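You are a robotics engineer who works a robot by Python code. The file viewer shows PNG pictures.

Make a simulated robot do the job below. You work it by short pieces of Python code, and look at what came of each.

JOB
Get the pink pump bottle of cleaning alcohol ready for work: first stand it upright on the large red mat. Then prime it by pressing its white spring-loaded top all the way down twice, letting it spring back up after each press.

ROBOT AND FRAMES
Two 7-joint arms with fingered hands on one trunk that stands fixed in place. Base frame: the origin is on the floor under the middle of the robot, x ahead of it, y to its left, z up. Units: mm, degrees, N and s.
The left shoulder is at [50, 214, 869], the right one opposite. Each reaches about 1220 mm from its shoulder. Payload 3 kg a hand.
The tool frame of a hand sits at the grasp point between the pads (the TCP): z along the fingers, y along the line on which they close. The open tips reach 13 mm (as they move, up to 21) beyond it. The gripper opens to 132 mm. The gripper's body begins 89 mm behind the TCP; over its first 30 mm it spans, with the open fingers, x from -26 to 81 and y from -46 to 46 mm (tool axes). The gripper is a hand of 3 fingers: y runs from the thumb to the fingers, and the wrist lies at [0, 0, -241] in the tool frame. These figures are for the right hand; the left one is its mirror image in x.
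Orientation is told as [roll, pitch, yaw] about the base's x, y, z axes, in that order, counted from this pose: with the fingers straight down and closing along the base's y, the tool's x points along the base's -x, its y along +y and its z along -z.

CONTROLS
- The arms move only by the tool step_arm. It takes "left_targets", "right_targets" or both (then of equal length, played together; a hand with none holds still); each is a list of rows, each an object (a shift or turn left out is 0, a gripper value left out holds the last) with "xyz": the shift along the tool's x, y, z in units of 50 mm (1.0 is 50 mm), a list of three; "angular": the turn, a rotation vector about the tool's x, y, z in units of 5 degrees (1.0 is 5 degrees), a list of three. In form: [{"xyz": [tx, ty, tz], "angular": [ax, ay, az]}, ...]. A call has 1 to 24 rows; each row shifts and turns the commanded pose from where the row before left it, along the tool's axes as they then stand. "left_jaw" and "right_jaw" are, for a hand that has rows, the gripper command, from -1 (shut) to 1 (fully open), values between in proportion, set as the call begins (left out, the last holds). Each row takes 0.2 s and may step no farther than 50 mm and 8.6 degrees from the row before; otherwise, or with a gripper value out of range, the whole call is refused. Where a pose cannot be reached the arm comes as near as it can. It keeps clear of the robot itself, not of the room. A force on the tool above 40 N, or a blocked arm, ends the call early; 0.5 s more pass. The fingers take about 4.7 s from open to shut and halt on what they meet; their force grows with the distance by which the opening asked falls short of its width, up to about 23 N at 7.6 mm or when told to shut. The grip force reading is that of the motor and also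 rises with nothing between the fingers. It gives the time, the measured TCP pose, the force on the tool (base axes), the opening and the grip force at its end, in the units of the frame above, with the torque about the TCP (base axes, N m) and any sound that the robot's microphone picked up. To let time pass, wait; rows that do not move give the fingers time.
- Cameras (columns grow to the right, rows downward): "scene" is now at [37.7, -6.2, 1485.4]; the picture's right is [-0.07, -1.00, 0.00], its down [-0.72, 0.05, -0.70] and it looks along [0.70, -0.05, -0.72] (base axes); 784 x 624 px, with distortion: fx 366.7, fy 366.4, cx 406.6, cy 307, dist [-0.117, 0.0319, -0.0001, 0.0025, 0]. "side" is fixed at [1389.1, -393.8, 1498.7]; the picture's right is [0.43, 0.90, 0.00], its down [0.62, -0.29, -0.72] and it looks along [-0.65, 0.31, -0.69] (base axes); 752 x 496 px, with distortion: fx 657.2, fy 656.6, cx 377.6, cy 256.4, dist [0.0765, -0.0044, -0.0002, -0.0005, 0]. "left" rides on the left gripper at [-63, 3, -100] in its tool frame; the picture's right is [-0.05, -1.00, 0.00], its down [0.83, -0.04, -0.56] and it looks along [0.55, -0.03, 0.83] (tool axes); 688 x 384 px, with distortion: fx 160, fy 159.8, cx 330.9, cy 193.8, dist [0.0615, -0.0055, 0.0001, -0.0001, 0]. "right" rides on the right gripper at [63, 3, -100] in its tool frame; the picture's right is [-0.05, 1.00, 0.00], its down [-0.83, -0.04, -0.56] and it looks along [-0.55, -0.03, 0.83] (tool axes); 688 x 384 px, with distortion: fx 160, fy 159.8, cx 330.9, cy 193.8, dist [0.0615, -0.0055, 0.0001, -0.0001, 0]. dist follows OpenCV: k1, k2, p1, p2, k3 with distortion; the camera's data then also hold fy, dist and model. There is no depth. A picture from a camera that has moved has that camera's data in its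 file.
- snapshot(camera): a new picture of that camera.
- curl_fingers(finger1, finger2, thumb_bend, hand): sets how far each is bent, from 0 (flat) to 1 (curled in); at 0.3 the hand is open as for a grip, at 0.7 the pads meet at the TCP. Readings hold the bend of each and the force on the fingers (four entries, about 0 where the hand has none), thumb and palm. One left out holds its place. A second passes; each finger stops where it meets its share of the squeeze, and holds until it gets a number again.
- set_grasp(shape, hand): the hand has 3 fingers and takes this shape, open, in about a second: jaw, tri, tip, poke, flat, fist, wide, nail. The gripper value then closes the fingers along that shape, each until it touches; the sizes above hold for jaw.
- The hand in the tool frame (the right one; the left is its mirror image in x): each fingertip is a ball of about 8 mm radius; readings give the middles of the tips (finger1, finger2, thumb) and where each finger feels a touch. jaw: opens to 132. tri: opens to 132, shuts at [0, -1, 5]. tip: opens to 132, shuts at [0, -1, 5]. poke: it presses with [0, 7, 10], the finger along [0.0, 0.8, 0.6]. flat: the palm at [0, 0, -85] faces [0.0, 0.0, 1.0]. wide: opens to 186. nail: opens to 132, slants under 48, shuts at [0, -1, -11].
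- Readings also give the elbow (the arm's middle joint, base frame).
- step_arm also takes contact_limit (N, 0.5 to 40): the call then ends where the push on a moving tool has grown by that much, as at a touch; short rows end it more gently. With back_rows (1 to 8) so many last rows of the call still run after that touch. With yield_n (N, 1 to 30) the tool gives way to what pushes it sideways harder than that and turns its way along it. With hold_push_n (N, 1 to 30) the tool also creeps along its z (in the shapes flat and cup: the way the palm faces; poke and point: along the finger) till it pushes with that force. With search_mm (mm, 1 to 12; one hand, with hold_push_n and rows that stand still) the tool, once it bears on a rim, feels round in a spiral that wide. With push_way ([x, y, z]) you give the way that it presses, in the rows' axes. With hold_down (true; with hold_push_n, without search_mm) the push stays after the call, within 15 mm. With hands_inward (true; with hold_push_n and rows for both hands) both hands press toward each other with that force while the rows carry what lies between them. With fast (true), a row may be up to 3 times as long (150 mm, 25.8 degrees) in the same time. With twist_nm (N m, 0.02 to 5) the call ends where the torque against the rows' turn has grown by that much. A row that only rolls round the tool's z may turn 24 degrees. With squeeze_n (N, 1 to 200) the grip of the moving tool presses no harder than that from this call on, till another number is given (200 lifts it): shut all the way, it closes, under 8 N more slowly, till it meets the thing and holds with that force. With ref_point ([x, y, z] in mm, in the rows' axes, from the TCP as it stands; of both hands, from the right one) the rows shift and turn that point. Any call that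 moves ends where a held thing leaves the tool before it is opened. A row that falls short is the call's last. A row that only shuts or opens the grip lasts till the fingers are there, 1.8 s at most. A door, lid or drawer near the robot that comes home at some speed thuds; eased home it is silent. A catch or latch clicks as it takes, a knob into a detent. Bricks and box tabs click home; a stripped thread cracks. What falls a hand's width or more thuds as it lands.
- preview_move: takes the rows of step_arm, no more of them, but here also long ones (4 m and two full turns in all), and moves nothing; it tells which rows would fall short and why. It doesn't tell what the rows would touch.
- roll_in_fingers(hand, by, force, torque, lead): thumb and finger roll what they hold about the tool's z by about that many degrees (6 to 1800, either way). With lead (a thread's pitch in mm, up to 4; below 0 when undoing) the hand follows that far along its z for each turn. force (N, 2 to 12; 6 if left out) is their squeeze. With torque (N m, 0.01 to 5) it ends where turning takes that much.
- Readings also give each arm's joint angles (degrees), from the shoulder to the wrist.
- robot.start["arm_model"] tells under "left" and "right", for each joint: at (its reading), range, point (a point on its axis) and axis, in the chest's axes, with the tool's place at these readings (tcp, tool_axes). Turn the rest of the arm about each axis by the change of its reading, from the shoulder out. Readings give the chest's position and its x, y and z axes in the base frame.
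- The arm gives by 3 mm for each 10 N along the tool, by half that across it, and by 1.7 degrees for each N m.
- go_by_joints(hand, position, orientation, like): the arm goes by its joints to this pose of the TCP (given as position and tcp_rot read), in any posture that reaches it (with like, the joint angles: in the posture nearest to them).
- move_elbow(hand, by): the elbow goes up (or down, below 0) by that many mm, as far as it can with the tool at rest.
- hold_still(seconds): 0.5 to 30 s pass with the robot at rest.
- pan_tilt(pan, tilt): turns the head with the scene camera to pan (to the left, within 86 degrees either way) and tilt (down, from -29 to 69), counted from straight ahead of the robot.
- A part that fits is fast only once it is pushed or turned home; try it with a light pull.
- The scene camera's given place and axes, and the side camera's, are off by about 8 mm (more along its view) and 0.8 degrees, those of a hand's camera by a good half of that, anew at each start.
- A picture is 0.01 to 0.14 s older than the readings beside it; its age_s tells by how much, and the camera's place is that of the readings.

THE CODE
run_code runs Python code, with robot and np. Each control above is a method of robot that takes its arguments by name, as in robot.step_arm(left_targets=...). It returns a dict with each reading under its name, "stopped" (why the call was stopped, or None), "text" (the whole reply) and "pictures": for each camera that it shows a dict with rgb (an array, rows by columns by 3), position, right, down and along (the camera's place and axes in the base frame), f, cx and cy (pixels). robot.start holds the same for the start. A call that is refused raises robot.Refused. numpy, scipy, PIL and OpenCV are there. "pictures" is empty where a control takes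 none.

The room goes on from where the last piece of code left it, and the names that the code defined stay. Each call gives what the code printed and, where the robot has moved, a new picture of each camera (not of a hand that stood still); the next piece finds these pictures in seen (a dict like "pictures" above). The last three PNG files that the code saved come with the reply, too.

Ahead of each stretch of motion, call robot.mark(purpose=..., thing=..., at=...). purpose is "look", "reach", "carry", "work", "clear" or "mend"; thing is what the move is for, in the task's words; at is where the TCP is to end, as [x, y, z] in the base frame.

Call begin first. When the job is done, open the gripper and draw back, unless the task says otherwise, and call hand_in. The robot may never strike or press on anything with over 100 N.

Request:
begin()

```text
The code runs in /workdir/runs/start0.
time: 0.0
left_position: [673.1, 164.6, 1025.7]
left_tcp_rot: [0.0, 0.0, -5.5]
left_contact_force: [-0.2, 0.0, 0.2]
left_wrist_torque: [0.0, -0.03, -0.01]
left_width: 131.9
left_grasp_force: 0.2
left_shape: jaw
left_bend: [0.3, 0.3, 0.3]
left_finger forces: [0.1, 0.1, 0.0, 0.0, 0.1, 0.1]
left_fingertips: [[-12.2, 73.7, 5.3], [11.6, 73.7, 4.5], [0.7, -75.7, 3.6]]
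left_joint angles: [-0.1, 12.1, -3.0, 13.9, 4.9, 29.4, 88.1]
left_elbow: [428.3, 181.4, 1375.8]
right_position: [536.8, -330.3, 1080.1]
right_tcp_rot: [-0.1, 0.0, -5.5]
right_contact_force: [0.5, 0.1, -0.6]
right_wrist_torque: [0.01, -0.01, 0.0]
right_width: 132.1
right_grasp_force: 0.0
right_shape: jaw
right_bend: [0.3, 0.3, 0.3]
right_finger forces: [0.0, 0.1, 0.0, 0.0, 0.0, 0.0]
right_fingertips: [[11.8, 74.1, 5.0], [-12.8, 73.8, 5.4], [0.3, -75.7, 4.5]]
right_joint angles: [0.2, 4.8, 10.1, 19.7, -19.6, 28.8, -88.6]
right_elbow: [295.4, -313.6, 1438.3]
chest position: [-1.0, -0.0, 953.3]
chest axes: [[1.0, 0.0, 0.0], [0.0, 1.0, 0.0], [0.0, 0.0, 1.0]]
head pan, tilt: [-4.1, 45.8]
at 0 s; pictures: scene, right, left, side
```

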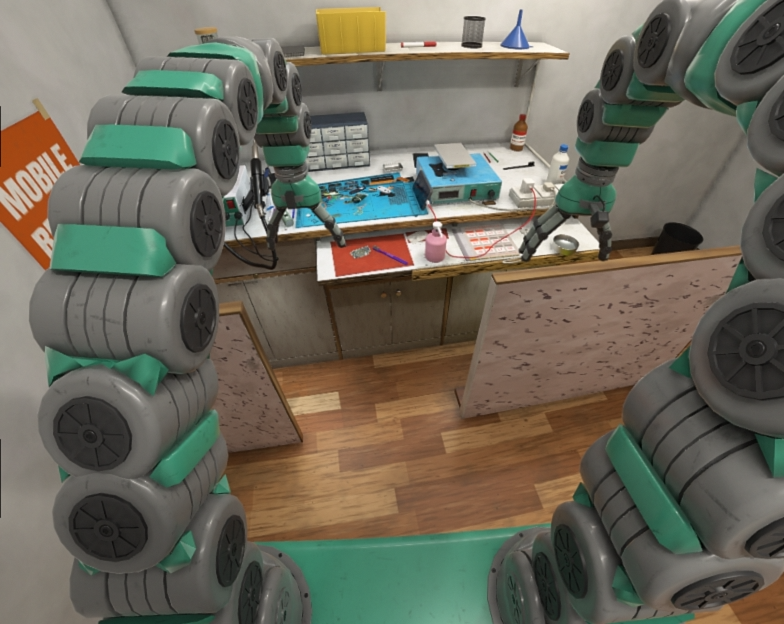

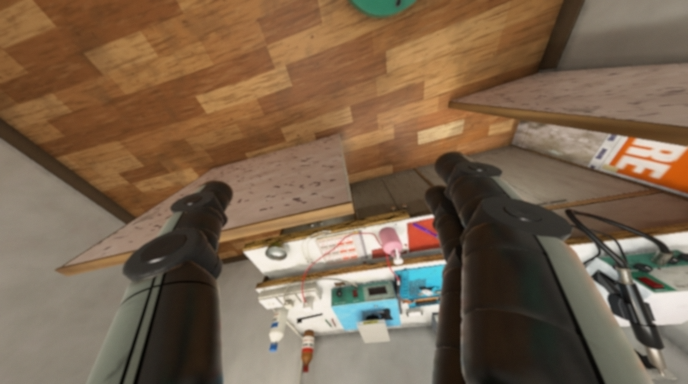

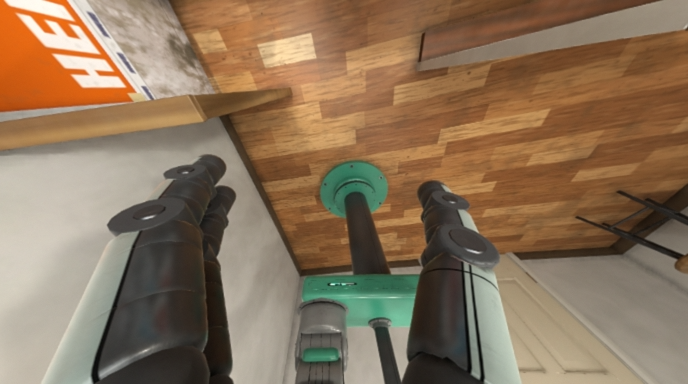

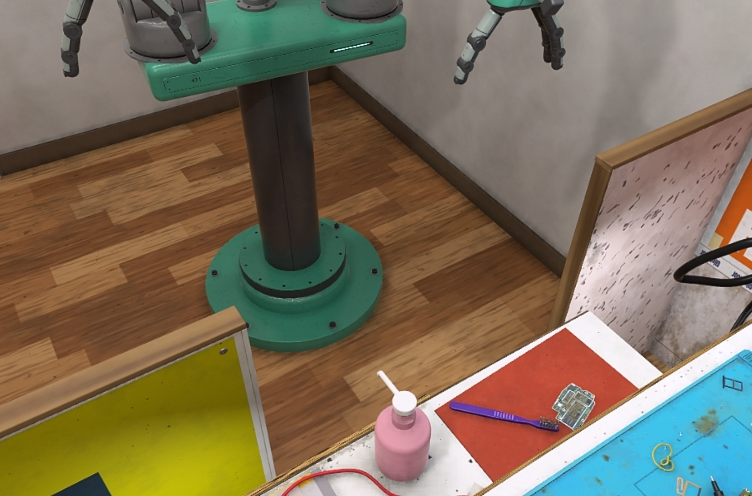

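```python
import cv2, json
from PIL import Image
S=robot.start
print(S.keys())
for k,p in S['pictures'].items():
    print(k,{a:(b if a!='rgb' else b.shape) for a,b in p.items()})
print(S['arm_model'])
def crop(p,box,s,name):
    im=Image.fromarray(p['rgb'] if isinstance(p,dict) else p).crop(box)
    im=im.resize((int(im.width*s),int(im.height*s)),Image.BICUBIC); im.save(name)
P=S['pictures']
crop(P['scene'],(300,150,560,300),5,'a.png')
crop(P['side'],(340,290,690,496),4,'b.png')
crop(P['right'],(300,190,460,340),6,'c.png')
```

```text
dict_keys(['stopped', 'text', 'time', 'left_position', 'left_tcp_rot', 'left_contact_force', 'left_wrist_torque', 'left_width', 'left_grasp_force', 'left_shape', 'left_bend', 'left_finger forces', 'left_fingertips', 'left_joint angles', 'left_elbow', 'right_position', 'right_tcp_rot', 'right_contact_force', 'right_wrist_torque', 'right_width', 'right_grasp_force', 'right_shape', 'right_bend', 'right_finger forces', 'right_fingertips', 'right_joint angles', 'right_elbow', 'chest position', 'chest axes', 'head pan, tilt', 'pictures', 'arm_model'])
scene {'position': array([  37.7,   -6.2, 1485.4]), 'right': array([-0.0707, -0.9975,  0.    ]), 'down': array([-0.7151,  0.0507, -0.6972]), 'along': array([ 0.6955, -0.0493, -0.7169]), 'f': 366.7, 'cx': 406.6, 'cy': 307.0, 'fy': 366.4, 'dist': array([-1.17e-01,  3.19e-02, -1.00e-04,  2.50e-03,  0.00e+00]), 'model': 'radial', 'age_s': 0.102, 'rgb': (624, 784, 3)}
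right {'position': array([ 475.7, -321.4, 1180.6]), 'right': array([1.478e-01, 9.891e-01, 4.000e-04]), 'down': array([ 0.8215, -0.1229,  0.5569]), 'along': array([ 0.5508, -0.0819, -0.8306]), 'f': 160.0, 'cx': 330.9, 'cy': 193.8, 'fy': 159.8, 'dist': array([ 0.0615, -0.0055,  0.0001, -0.0001,  0.    ]), 'model': 'radial', 'age_s': 0.111, 'rgb': (384, 688, 3)}
left {'position': array([ 735.8,  162.2, 1127. ]), 'right': array([-4.260e-02, -9.991e-01,  2.000e-04]), 'down': array([-0.8303,  0.0355,  0.5561]), 'along': array([-0.5556,  0.0235, -0.8311]), 'f': 160.0, 'cx': 330.9, 'cy': 193.8, 'fy': 159.8, 'dist': array([ 0.0615, -0.0055,  0.0001, -0.0001,  0.    ]), 'model': 'radial', 'age_s': 0.107, 'rgb': (384, 688, 3)}
side {'position': array([1389.1, -393.8, 1498.7]), 'right': array([0.4266, 0.9045, 0.    ]), 'down': array([ 0.6247, -0.2946, -0.7231]), 'along': array([-0.654 ,  0.3084, -0.6907]), 'f': 657.2, 'cx': 377.6, 'cy': 256.4, 'fy': 656.6, 'dist': array([ 0.0765, -0.0044, -0.0002, -0.0005,  0.    ]), 'model': 'radial', 'age_s': 0.115, 'rgb': (496, 752, 3)}
{'left': {'at': [-0.14, 12.06, -3.03, 13.9, 4.9, 29.36, 88.09], 'range': [[-141.0, 141.0], [-24.0, 37.0], [-36.0, 36.0], [-17.0, 37.0], [-164.0, 164.0], [-39.0, 39.0], [-172.0, 172.0]], 'point': [[50.0, 213.8, -85.0], [96.8, 213.6, 143.2], [186.1, 209.4, 265.5], [430.1, 180.0, 423.1], [505.7, 175.3, 420.6], [672.7, 164.9, 313.0], [672.6, 164.9, 253.0]], 'axis': [[0.0, 0.0, 1.0], [0.0071, 3.0, 0.0], [-1.6145, 0.0038, 1.1805], [0.259, 3.977, 0.3413], [-0.9975, 0.0621, 0.0337], [0.1863, 2.9942, 0.0], [0.0004, 0.0, 1.0]], 'slides': [False, False, False, False, False, False, False], 'tcp': [672.6, 164.9, 71.7], 'tool_axes': [[-0.9954, 0.0953, 0.0004], [0.0953, 0.9954, 0.0], [-0.0004, 0.0, -1.0]]}, 'right': {'at': [0.24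, 4.76, 10.09, 19.69, -19.57, 28.76, -88.64], 'range': [[-141.0, 141.0], [-24.0, 37.0], [-36.0, 36.0], [-17.0, 37.0], [-164.0, 164.0], [-39.0, 39.0], [-172.0, 172.0]], 'point': [[50.0, -213.7, -85.0], [68.8, -213.8, 150.2], [105.9, -227.3, 295.9], [296.4, -312.4, 484.2], [371.8, -317.8, 479.3], [537.1, -329.7, 368.0], [537.1, -329.7, 308.0]], 'axis': [[0.0, 0.0, -1.0], [0.0128, 3.0, 0.0], [1.9382, -0.0083, -0.4934], [0.3564, 3.7531, 1.3368], [0.9953, -0.0714, -0.0648], [0.2147, 2.9923, 0.0], [0.0003, 0.0, -1.0]], 'slides': [False, False, False, False, False, False, False], 'tcp': [537.2, -329.7, 126.6], 'tool_axes': [[-0.9955, 0.0952, -0.0003], [0.0952, 0.9955, 0.0], [0.0003, 0.0, -1.0]]}}
at 0 s; pictures: a.png, b.png, c.png
```

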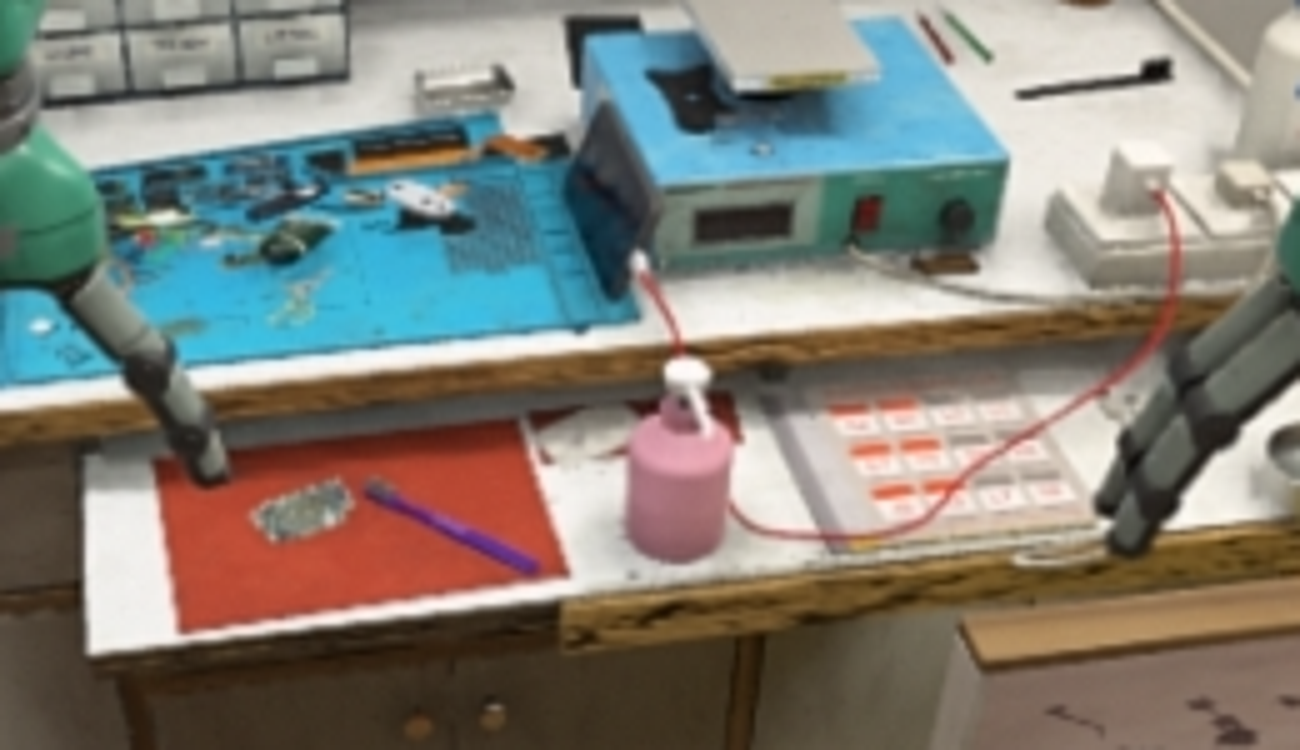

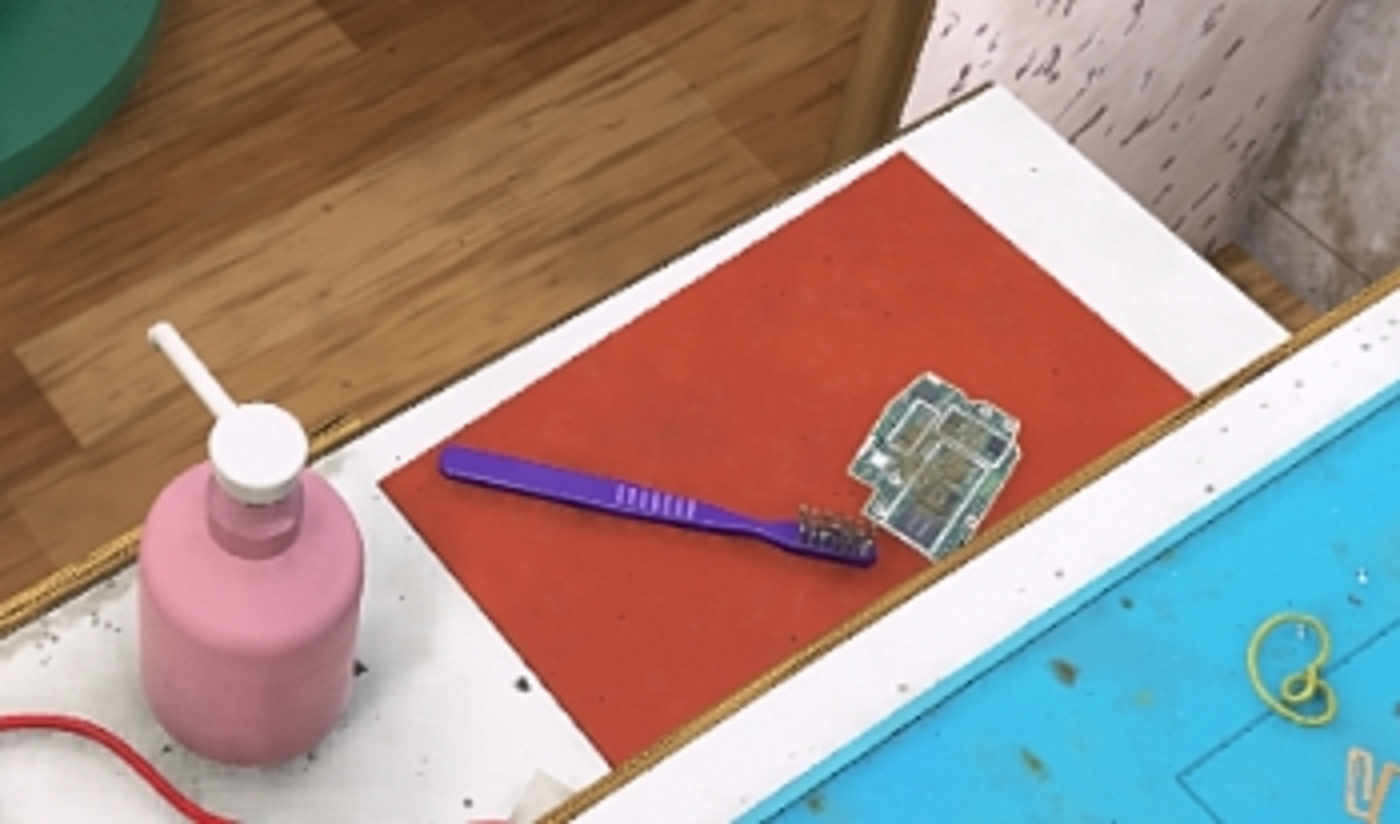

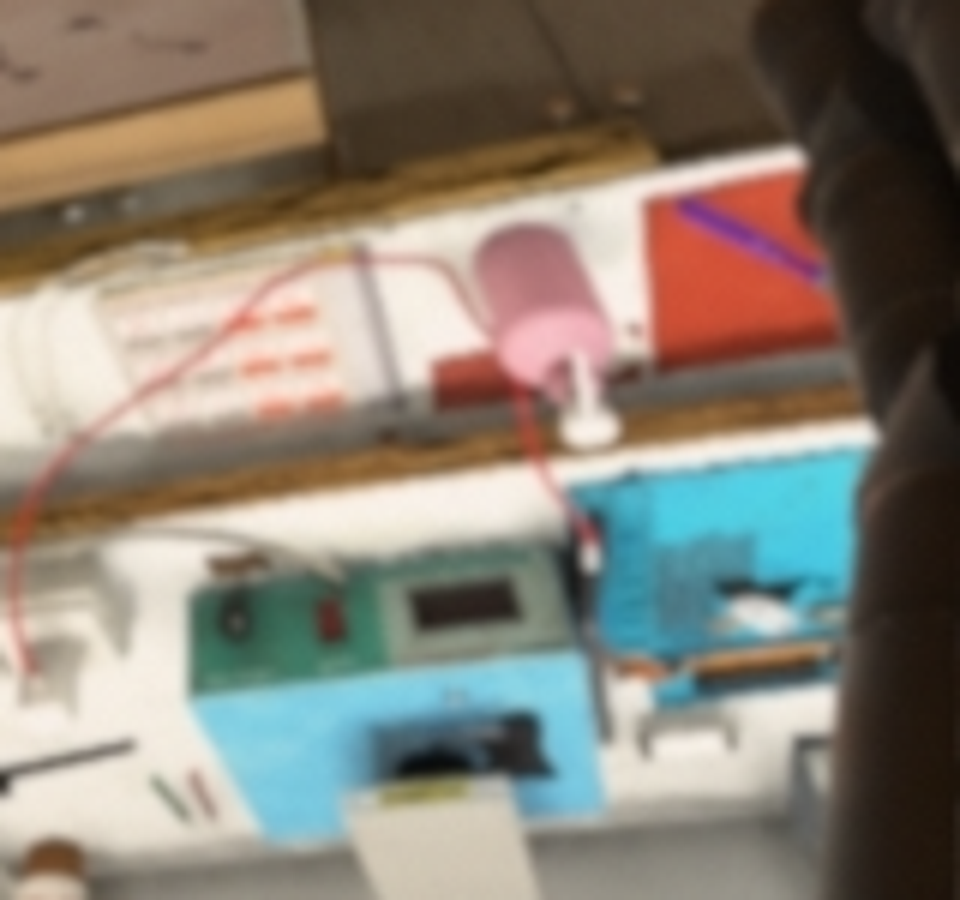

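```python
from scipy.spatial.transform import Rotation as Rot
np.set_printoptions(precision=1,suppress=True,linewidth=160)
def K(p): return np.array([[p['f'],0,p['cx']],[0,p['fy'],p['cy']],[0,0,1.]])
def ray(p,uv):
    n=cv2.undistortPointsIter(np.array([[uv]],float),K(p),np.array(p['dist']),None,None,(3,100,1e-9))[0,0]
    d=n[0]*p['right']+n[1]*p['down']+p['along']; return np.array(p['position']),d/np.linalg.norm(d)
def proj(p,X):
    X=np.atleast_2d(X)-p['position']; C=np.c_[X@p['right'],X@p['down'],X@p['along']]
    return cv2.projectPoints(C,np.zeros(3),np.zeros(3),K(p),np.array(p['dist']))[0][:,0]
def tri(*obs):
    A=np.zeros((3,3));b=np.zeros(3);R=[ray(p,uv) for p,uv in obs]
    for o,d in R:
        M=np.eye(3)-np.outer(d,d);A+=M;b+=M@o
    X=np.linalg.solve(A,b)
    return X,np.array([np.linalg.norm(np.cross(X-o,d)) for o,d in R])
def onz(p,uv,z):
    o,d=ray(p,uv);return o+d*(z-o[2])/d[2]
def un(o,s): return lambda u,v:(o[0]+(u+.5)/s-.5,o[1]+(v+.5)/s-.5)
a=un((300,150),5);b=un((340,290),4);c=un((300,190),6)
sc,sd,rh=P['scene'],P['side'],P['right']
pts={'top':[(sc,a(688,370)),(sd,b(258,445)),(rh,c(590,430))],
'nozzle':[(sc,a(707,428)),(sd,b(160,330))],
'matFR':[(sc,a(570,577)),(sd,b(378,484)),(rh,c(644,201))],
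'matFL':[(sc,a(180,635)),(sd,b(903,150))],
'shelfFL':[(sc,a(88,657)),(sd,b(995,82))],
'brushend':[(sc,a(536,568)),(sd,b(443,460)),(rh,c(682,205))],
'brushhead':[(sc,a(366,490)),(sd,b(874,555))],
'pcb':[(sc,a(303,511)),(sd,b(938,462))]}
for k,v in pts.items():
    print(k,tri(*v[:2]),tri(*v) if len(v)>2 else '')
print('partR corner',tri((sc,(493,274)),(sd,(234,307))))
print('partL corner',tri((sc,(241,304)),(sd,(597,157))))
for h in ['left','right']:
    pos=np.array(S[h+'_position']);R=Rot.from_euler('xyz',S[h+'_tcp_rot'],degrees=True).as_matrix()@np.diag([-1,1,-1])
    T=pos+np.array(S[h+'_fingertips'])@R.T
    print(h,T,proj(sc,T),proj(sd,T))
```

```text
top (array([1008.2, -175.2,  850.2]), array([4.6, 4.6])) (array([1006. , -173. ,  848.6]), array([4.5, 6. , 4.1]))
nozzle (array([ 954.9, -180.7,  843.1]), array([5.1, 5.1])) 
matFR (array([ 964.4, -101. ,  722.4]), array([6.5, 6.5])) (array([962.2, -98.8, 721.3]), array([5.9, 7.9, 4.3]))
matFL (array([919.8, 150.4, 725.8]), array([6.1, 6.1])) 
shelfFL (array([904.9, 206.9, 723.5]), array([7.1, 7.1])) 
brushend (array([968.4, -78.6, 727.9]), array([6.1, 6.1])) (array([965.7, -76.4, 726. ]), array([6.4, 7.2, 4.7]))
brushhead (array([1059.8,   32. ,  728.6]), array([6., 6.])) 
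pcb (array([1039.3,   74.5,  728.2]), array([6.5, 6.5])) 
partR corner (array([ 773.7, -304.8,  837.3]), array([10.7, 10.7]))
partL corner (array([697.2, 358.8, 838.8]), array([9.7, 9.7]))
left [[ 692.3  236.8 1020.4]
 [ 668.6  239.1 1021.2]
 [ 665.1   89.3 1022.1]] [[273.2 246.2]
 [270.  252.6]
 [340.1 249.5]] [[562.7  69.9]
 [554.5  62.2]
 [466.6  82.8]]
right [[ 532.2 -255.4 1075. ]
 [ 556.6 -258.1 1074.6]
 [ 529.2 -405.6 1075.7]] [[525.7 262.4]
 [523.1 254.2]
 [603.9 260.4]] [[198.9  56.2]
 [201.8  64.9]
 [ 79.9  76.9]]
at 0 s; pictures: none, as the robot has not moved
```

```python
from PIL import ImageDraw
def RT(rot): return Rot.from_euler('xyz',rot,degrees=True).as_matrix()@np.diag([-1.,1,-1])
def tips(r,h):
    return np.array(r[h+'_position'])+np.array(r[h+'_fingertips'])@RT(r[h+'_tcp_rot']).T
def over(p,box,s,X=None,rad=None,rgb=None):
    im=Image.fromarray(p['rgb'] if rgb is None else rgb).crop(box); im=im.resize((int(im.width*s),int(im.height*s)),Image.BICUBIC)
    d=ImageDraw.Draw(im)
    if X is not None:
      for x,uv in zip(X,proj(p,X)):
        u=(uv[0]+.5-box[0])*s-.5;v=(uv[1]+.5-box[1])*s-.5
        r=2 if rad is None else rad*p['f']/((x-p['position'])@p['along'])*s
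        d.ellipse([u-r,v-r,u+r,v+r],outline=(255,255,0))
    return im
def avg(cam,n=6):
    ps=[robot.snapshot(camera=cam)['pictures'][cam] for i in range(n)]
    p=dict(ps[-1]);p['rgb']=np.mean([q['rgb'] for q in ps],0).round().astype(np.uint8);return p
sc=avg('scene');sd=avg('side');rh=avg('right');lh=avg('left')
T=np.r_[tips(S,'left'),tips(S,'right')]
def hcat(ims,name):
    W=sum(i.width for i in ims);H=max(i.height for i in ims);o=Image.new('RGB',(W,H));x=0
    for i in ims:o.paste(i,(x,0));x+=i.width
    o.save(name)
hcat([over(sc,(255,200,355,280),8,T,8),over(sc,(510,200,620,280),8,T,8)],'a.png')
hcat([over(sd,(50,0,220,100),5,T,8),over(sd,(440,0,580,100),5,T,8)],'b.png')
th=np.linspace(0,2*np.pi,24,endpoint=False)
over(sd,(180,180,420,380),4,np.r_[np.c_[250*np.cos(th),250*np.sin(th),0*th],[[0,0,0]]]).save('c.png')
```

```text
at 0 s; pictures: a.png, b.png, c.png
```

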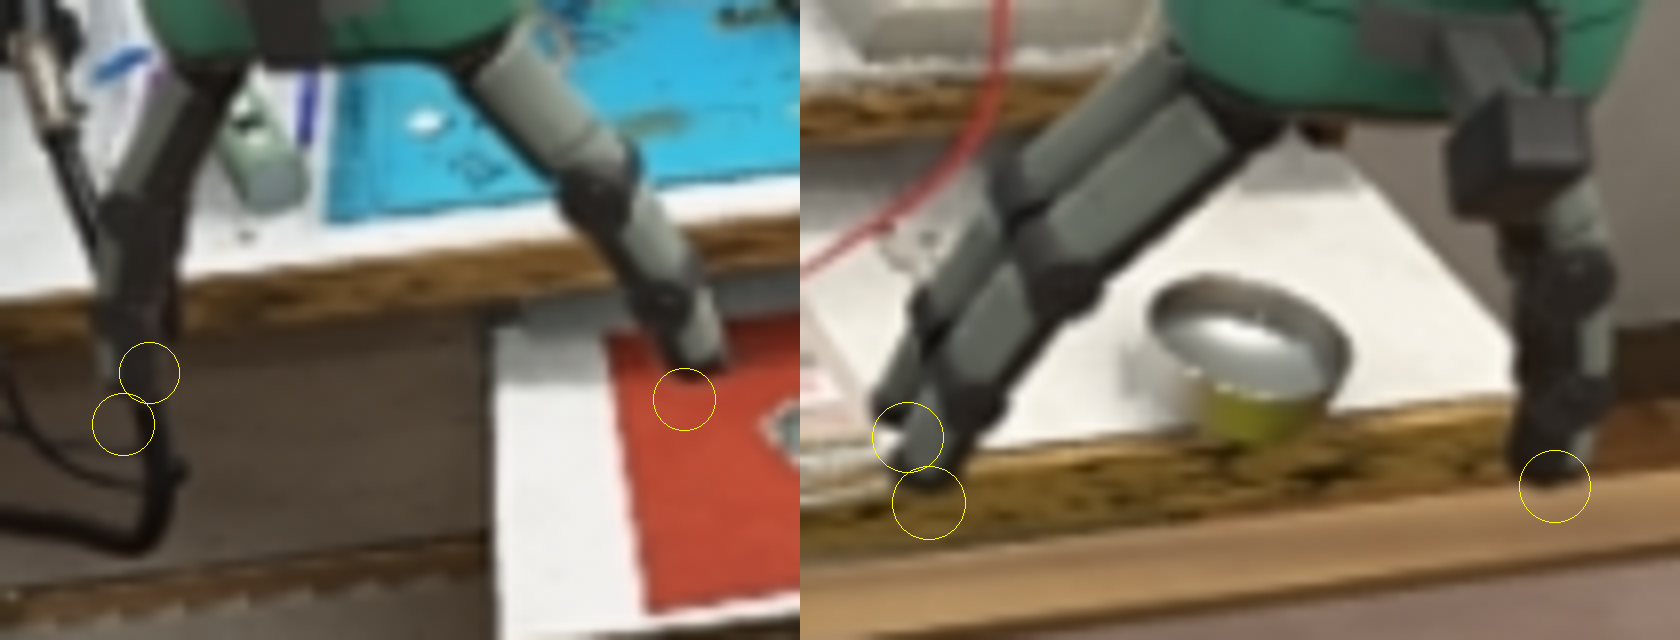

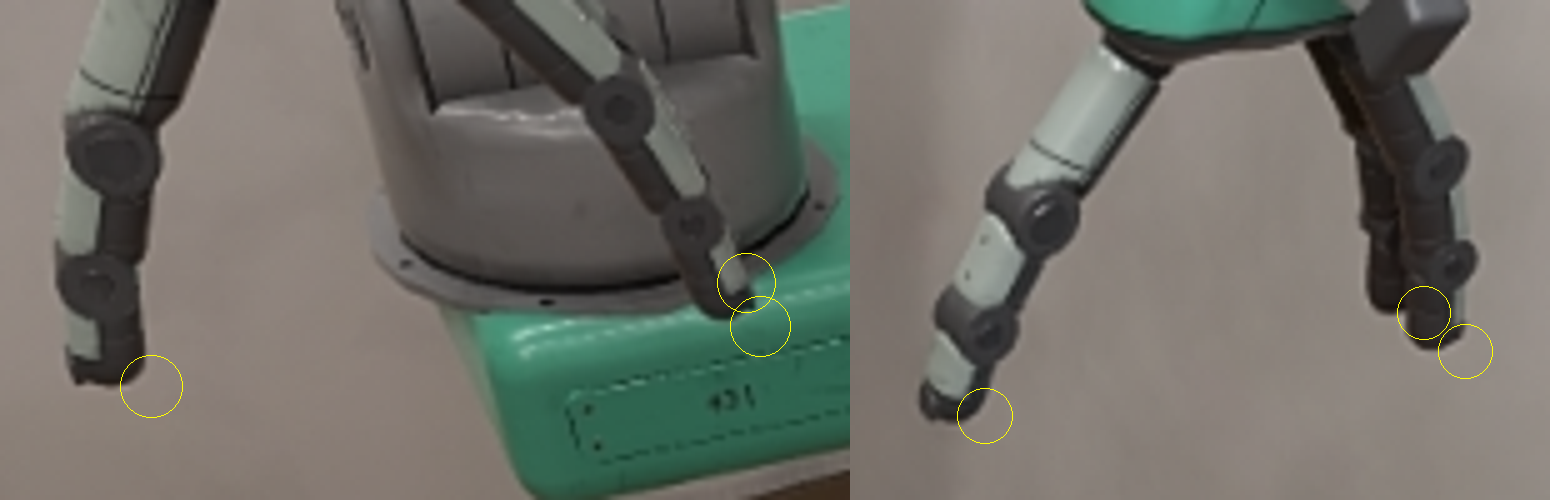

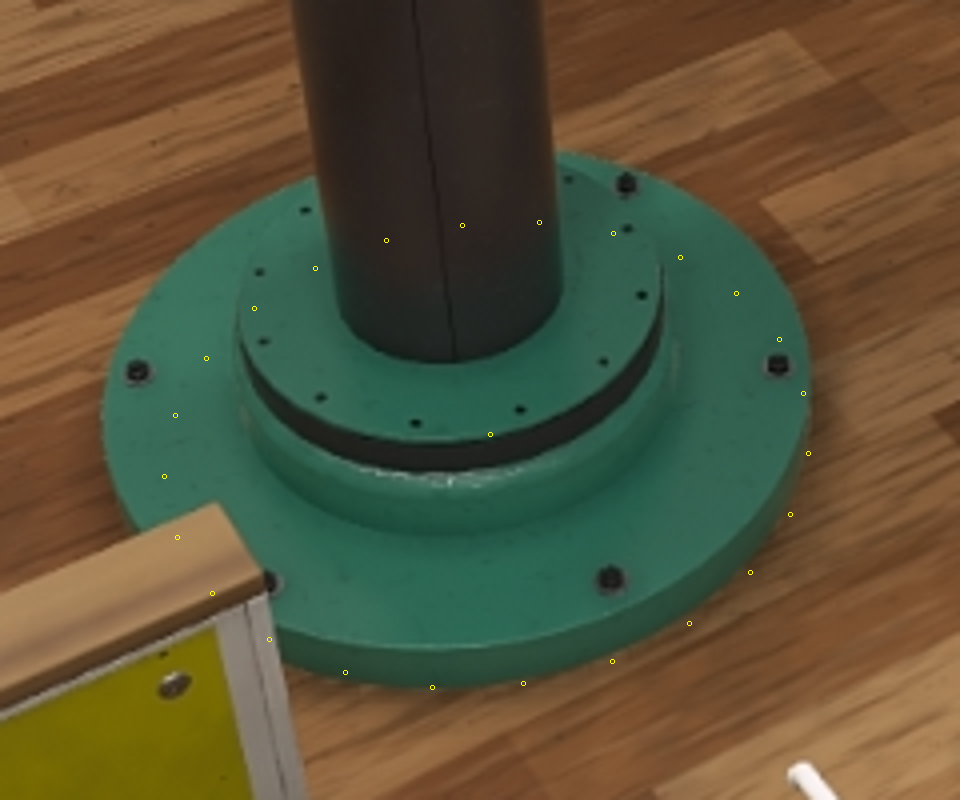

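```python
from scipy.optimize import least_squares
a1=un((255,200),8);a2=un((510,200),8);b1=un((50,0),5);b2=un((440,0),5)
known=[('sc',T[2],a1(692,348)),('sc',T[3],a2(125,455)),('sc',T[4],a2(105,392)),('sc',T[5],a2(747,450)),
('sd',T[5],b1(108,355)),('sd',T[4],b1(720,290)),('sd',T[2],b2(100,395)),('sd',T[0],b2(582,322)),('sd',T[1],b2(543,285))]
M={'top':[('sc',a(688,370)),('sd',b(258,445)),('rh',c(590,432))],
'nozzle':[('sc',a(707,428)),('sd',b(160,330))],
'matFR':[('sc',a(570,577)),('sd',b(378,484)),('rh',c(644,201))],
'matFL':[('sc',a(180,635)),('sd',b(903,150))],
'shelfFL':[('sc',a(88,657)),('sd',b(995,82))],
'brushend':[('sc',a(536,568)),('sd',b(443,460)),('rh',c(682,205))],
'brushhead':[('sc',a(366,490)),('sd',b(874,555))],
'pcb':[('sc',a(303,511)),('sd',b(938,462))]}
cams={'sc':sc,'sd':sd,'rh':rh};names=list(cams)
def corr(p,x):
    q=dict(p);R=Rot.from_rotvec(np.radians(x[3:])).as_matrix()
    q['position']=p['position']+x[:3]
    for k in('right','down','along'):q[k]=R@p[k]
    return q
X0=np.array([tri(*[(cams[n],uv) for n,uv in v])[0] for v in M.values()])
sig={'sc':[5]*3+[.5]*3,'sd':[5]*3+[.5]*3,'rh':[3]*3+[.3]*3}
def res(x):
    C={n:corr(cams[n],x[6*i:6*i+6]) for i,n in enumerate(names)};X=x[18:].reshape(-1,3);r=[]
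    for i,n in enumerate(names): r+=list(x[6*i:6*i+6]/sig[n])
    for n,Y,uv in known: r+=list((proj(C[n],Y)[0]-uv)/1.0)
    for Y,v in zip(X,M.values()):
        for n,uv in v: r+=list((proj(C[n],Y)[0]-uv)/.5)
    r+=[(X[2,2]-X[3,2])/.5]
    return np.array(r)
o=least_squares(res,np.r_[np.zeros(18),X0.ravel()])
print(o.cost,o.x[:18].reshape(3,6))
C={n:corr(cams[n],o.x[6*i:6*i+6]) for i,n in enumerate(names)};cx_={n:o.x[6*i:6*i+6] for i,n in enumerate(names)}
W=dict(zip(M,o.x[18:].reshape(-1,3)));print(W)
print('partR corner',tri((C['sc'],(493,274)),(C['sd'],(246,324))))
print('partL corner',tri((C['sc'],(241,304)),(C['sd'],(609,166))))
crop(sd,(360,360,450,490),9,'a.png');crop(sc,(410,205,470,275),14,'b.png');crop(sc,(310,215,430,290),11,'c.png')
```

```text
8.504277952489018 [[-8.   1.6 -3.3 -0.3  0.3  0.2]
 [ 2.   2.6 -1.4  0.1 -0.4 -0.3]
 [-0.7 -1.5 -2.7 -0.2  0.3 -0.1]]
{'top': array([1009.9, -171.1,  836.5]), 'nozzle': array([ 955.5, -176.7,  828.5]), 'matFR': array([966.3, -96.7, 706.2]), 'matFL': array([921.9, 159.7, 706.3]), 'shelfFL': array([907.2, 216.2, 704.4]), 'brushend': array([969.9, -73.4, 710.2]), 'brushhead': array([1063.2,   39.1,  710.4]), 'pcb': array([1042.5,   81.9,  709.8])}
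partR corner (array([ 791.3, -301.7,  807.5]), array([2.4, 2.4]))
partL corner (array([715.5, 383.1, 806.5]), array([0.1, 0.1]))
at 0 s; pictures: a.png, b.png, c.png
```

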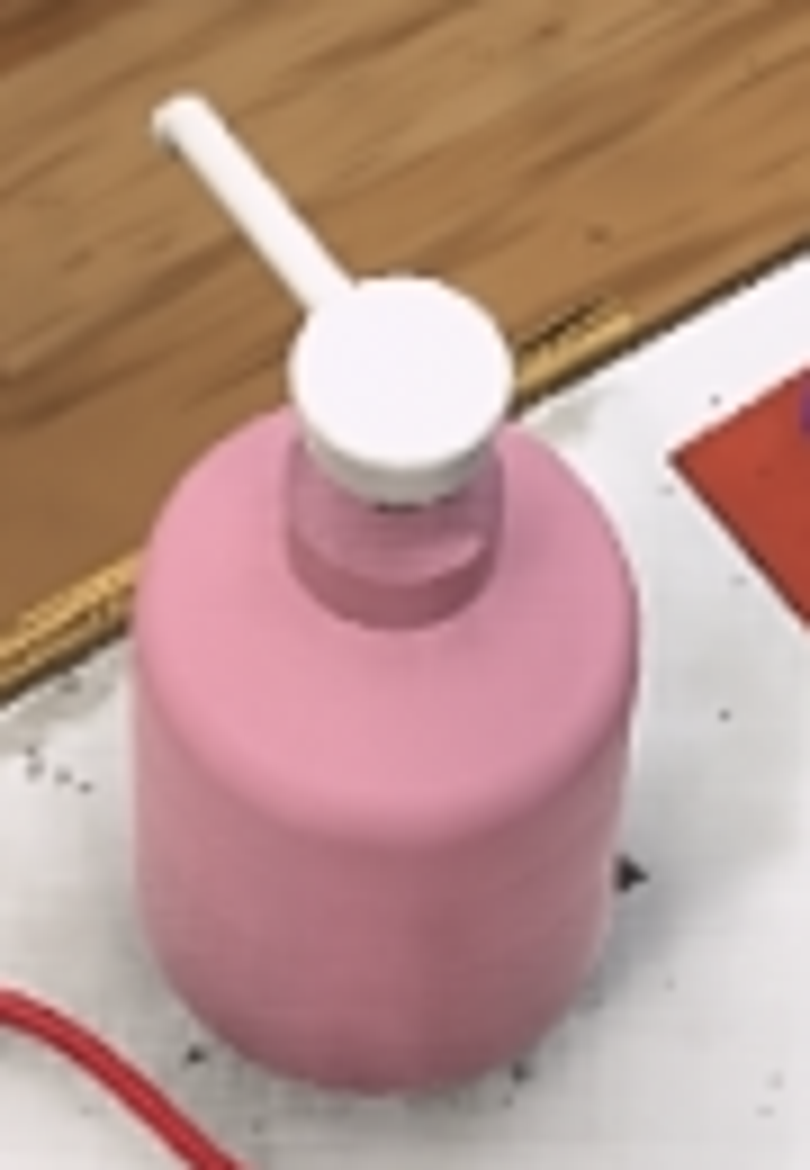

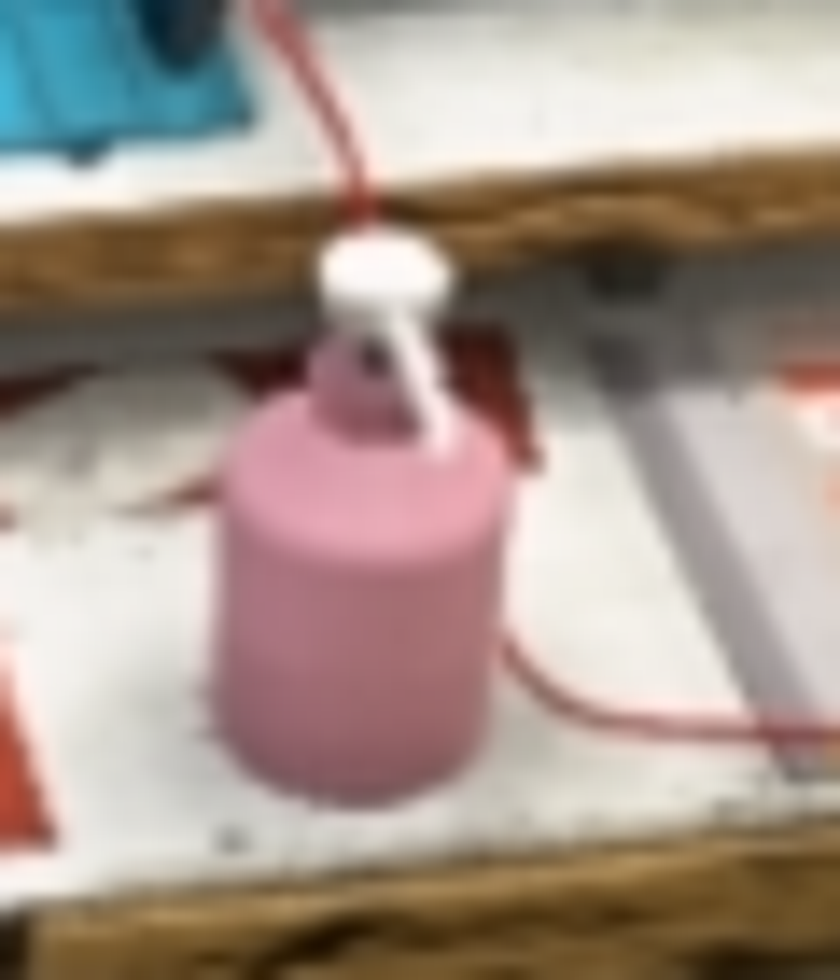

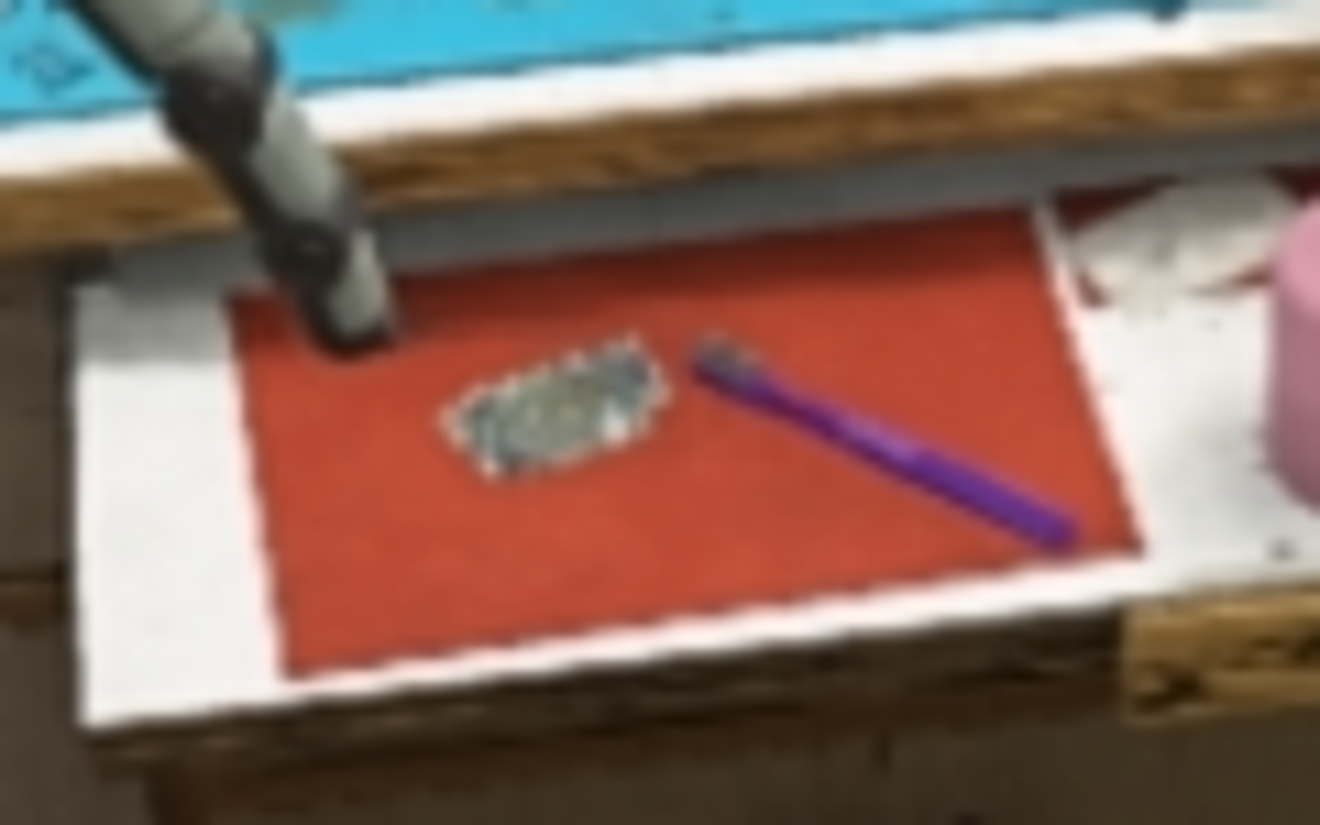

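```python
def ortho(p,z,xr=(880,1180),yr=(-280,240),s=2.5):
    xs=np.arange(xr[1],xr[0],-1/s);ys=np.arange(yr[1],yr[0],-1/s)
    Y,X=np.meshgrid(ys,xs);uv=proj(p,np.c_[X.ravel(),Y.ravel(),np.full(X.size,z)]).reshape(*X.shape,2).astype(np.float32)
    im=Image.fromarray(cv2.remap(p['rgb'],uv[...,0],uv[...,1],cv2.INTER_CUBIC));d=ImageDraw.Draw(im)
    for x in range(int(np.ceil(xr[0]/50))*50,xr[1],50): d.line([0,(xr[1]-x)*s,im.width,(xr[1]-x)*s],fill=(0,0,0));d.text((2,(xr[1]-x)*s),str(x),fill=(0,255,0))
    for y in range(int(np.ceil(yr[0]/50))*50,yr[1],50): d.line([(yr[1]-y)*s,0,(yr[1]-y)*s,im.height],fill=(0,0,0));d.text(((yr[1]-y)*s+2,2),str(y),fill=(0,255,0))
    return im
ortho(C['sd'],707).save('a.png');ortho(C['sc'],707).save('b.png')
def circ(c,r,z,n=36):
    t=np.linspace(0,2*np.pi,n,endpoint=False);return np.c_[c[0]+r*np.cos(t),c[1]+r*np.sin(t),np.full(n,z)]
B=W['top'][:2]
def bottle(B,z0=705): return np.r_[circ(B,35,z0+3),circ(B,35.5,z0+83),circ(B,15,z0+131.5),circ(B,15,z0+98)]
hcat([over(C['sd'],(360,360,450,490),7,bottle(B)),over(C['sc'],(410,205,470,275),12,bottle(B))],'c.png')
# row tools
def rows_to(p0,R0,poses):
    rows=[];p=np.array(p0,float);R=R0
    for q,Q in poses:
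        rows.append({'xyz':(R.T@(np.array(q)-p)/50).tolist(),'angular':(np.degrees(Rot.from_matrix(R.T@Q).as_rotvec())/5).tolist()});p=np.array(q,float);R=Q
    return rows
for h in ['right','left']:
  for pitch in [0,-30,-45,-60,-75,-90]:
    r=robot.preview_move(**{h+'_targets':rows_to(S[h+'_position'],RT(S[h+'_tcp_rot']),[([930,-180,850],RT([0,pitch,5])),([1010,-171,755],RT([0,pitch,5])),([985,40,755],RT([0,pitch,5])),([985,40,860],RT([0,pitch,5]))])})
    print(h,pitch,RT([0,pitch,5])[:,2],r['text'])
```

```text
right 0 [ 0.  0. -1.] right hand would fall short: row 1, 2, 3, 4 (row 1: joint 6 at its end (1 is at the shoulder); short by 111.0 mm and 2.0 degrees; no clear posture reaches the last pose from here)
right fingertips at the last pose, as now bent (base frame): [[967.0, 114.0, 856.0], [991.0, 116.0, 856.0], [992.0, -33.0, 857.0]]
right -30 [ 0.5  0.  -0.9] right hand would fall short: row 2, 3, 4 (row 2: the arm can't take that pose from this posture; short by 7.0 mm and 0.0 degrees; no clear posture reaches the last pose from here; it does with the tool turned by [10.0, -10.0, 5.0] degrees about the base axes)
right fingertips at the last pose, as now bent (base frame): [[971.0, 114.0, 851.0], [992.0, 116.0, 863.0], [994.0, -33.0, 858.0]]
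right -45 [ 0.7  0.1 -0.7] every row is in reach
right fingertips at the last pose, as now bent (base frame): [[974.0, 115.0, 849.0], [991.0, 116.0, 866.0], [995.0, -33.0, 858.0]]
right -60 [ 0.9  0.1 -0.5] every row is in reach
right fingertips at the last pose, as now bent (base frame): [[977.0, 115.0, 848.0], [989.0, 116.0, 869.0], [995.0, -33.0, 859.0]]
right -75 [ 1.   0.1 -0.3] every row is in reach
right fingertips at the last pose, as now bent (base frame): [[980.0, 115.0, 848.0], [987.0, 116.0, 872.0], [996.0, -33.0, 860.0]]
right -90 [ 1.   0.1 -0. ] every row is in reach
right fingertips at the last pose, as now bent (base frame): [[984.0, 115.0, 849.0], [984.0, 115.0, 873.0], [996.0, -33.0, 861.0]]
left 0 [ 0.  0. -1.] left hand would fall short: row 1, 2, 3, 4 (row 1: joint 6 at its end (1 is at the shoulder); short by 238.0 mm and 5.0 degrees; no clear posture reaches the last pose from here)
left fingertips at the last pose, as now bent (base frame): [[990.0, 115.0, 855.0], [966.0, 113.0, 855.0], [991.0, -34.0, 856.0]]
left -30 [ 0.5  0.  -0.9] left hand would fall short: row 1, 2, 3, 4 (row 1: the arm can't take that pose from this posture; short by 63.0 mm and 4.0 degrees; no clear posture reaches the last pose from here; it does with the tool turned by [-13.0, -1.0, -7.0] degrees about the base axes)
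left fingertips at the last pose, as now bent (base frame): [[991.0, 115.0, 861.0], [970.0, 114.0, 849.0], [993.0, -34.0, 856.0]]
left -45 [ 0.7  0.1 -0.7] left hand would fall short: row 2, 3 (row 2: the arm can't take that pose from this posture; short by 84.0 mm and 0.0 degrees; another posture of the arm reaches the last pose)
left fingertips at the last pose, as now bent (base frame): [[990.0, 115.0, 864.0], [973.0, 114.0, 847.0], [994.0, -34.0, 857.0]]
left -60 [ 0.9  0.1 -0.5] left hand would fall short: row 2 (row 2: the arm can't take that pose from this posture; short by 25.0 mm and 0.0 degrees; another posture of the arm reaches the last pose)
left fingertips at the last pose, as now bent (base frame): [[988.0, 115.0, 867.0], [976.0, 114.0, 847.0], [994.0, -34.0, 858.0]]
left -75 [ 1.   0.1 -0.3] left hand would fall short: row 2, 3 (row 2: joint 2, 7 at its end (1 is at the shoulder); short by 19.0 mm and 1.0 degrees; another posture of the arm reaches the last pose)
left fingertips at the last pose, as now bent (base frame): [[986.0, 115.0, 870.0], [980.0, 114.0, 847.0], [995.0, -34.0, 859.0]]
left -90 [ 1.   0.1 -0. ] left hand would fall short: row 1, 2, 3, 4 (row 1: joint 3, 7 at its end (1 is at the shoulder); short by 159.0 mm and 32.0 degrees; another posture of the arm reaches the last pose)
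left fingertips at the last pose, as now bent (base frame): [[983.0, 115.0, 872.0], [983.0, 115.0, 848.0], [995.0, -34.0, 860.0]]
at 0 s; pictures: scene, side, a.png, b.png, c.png
```

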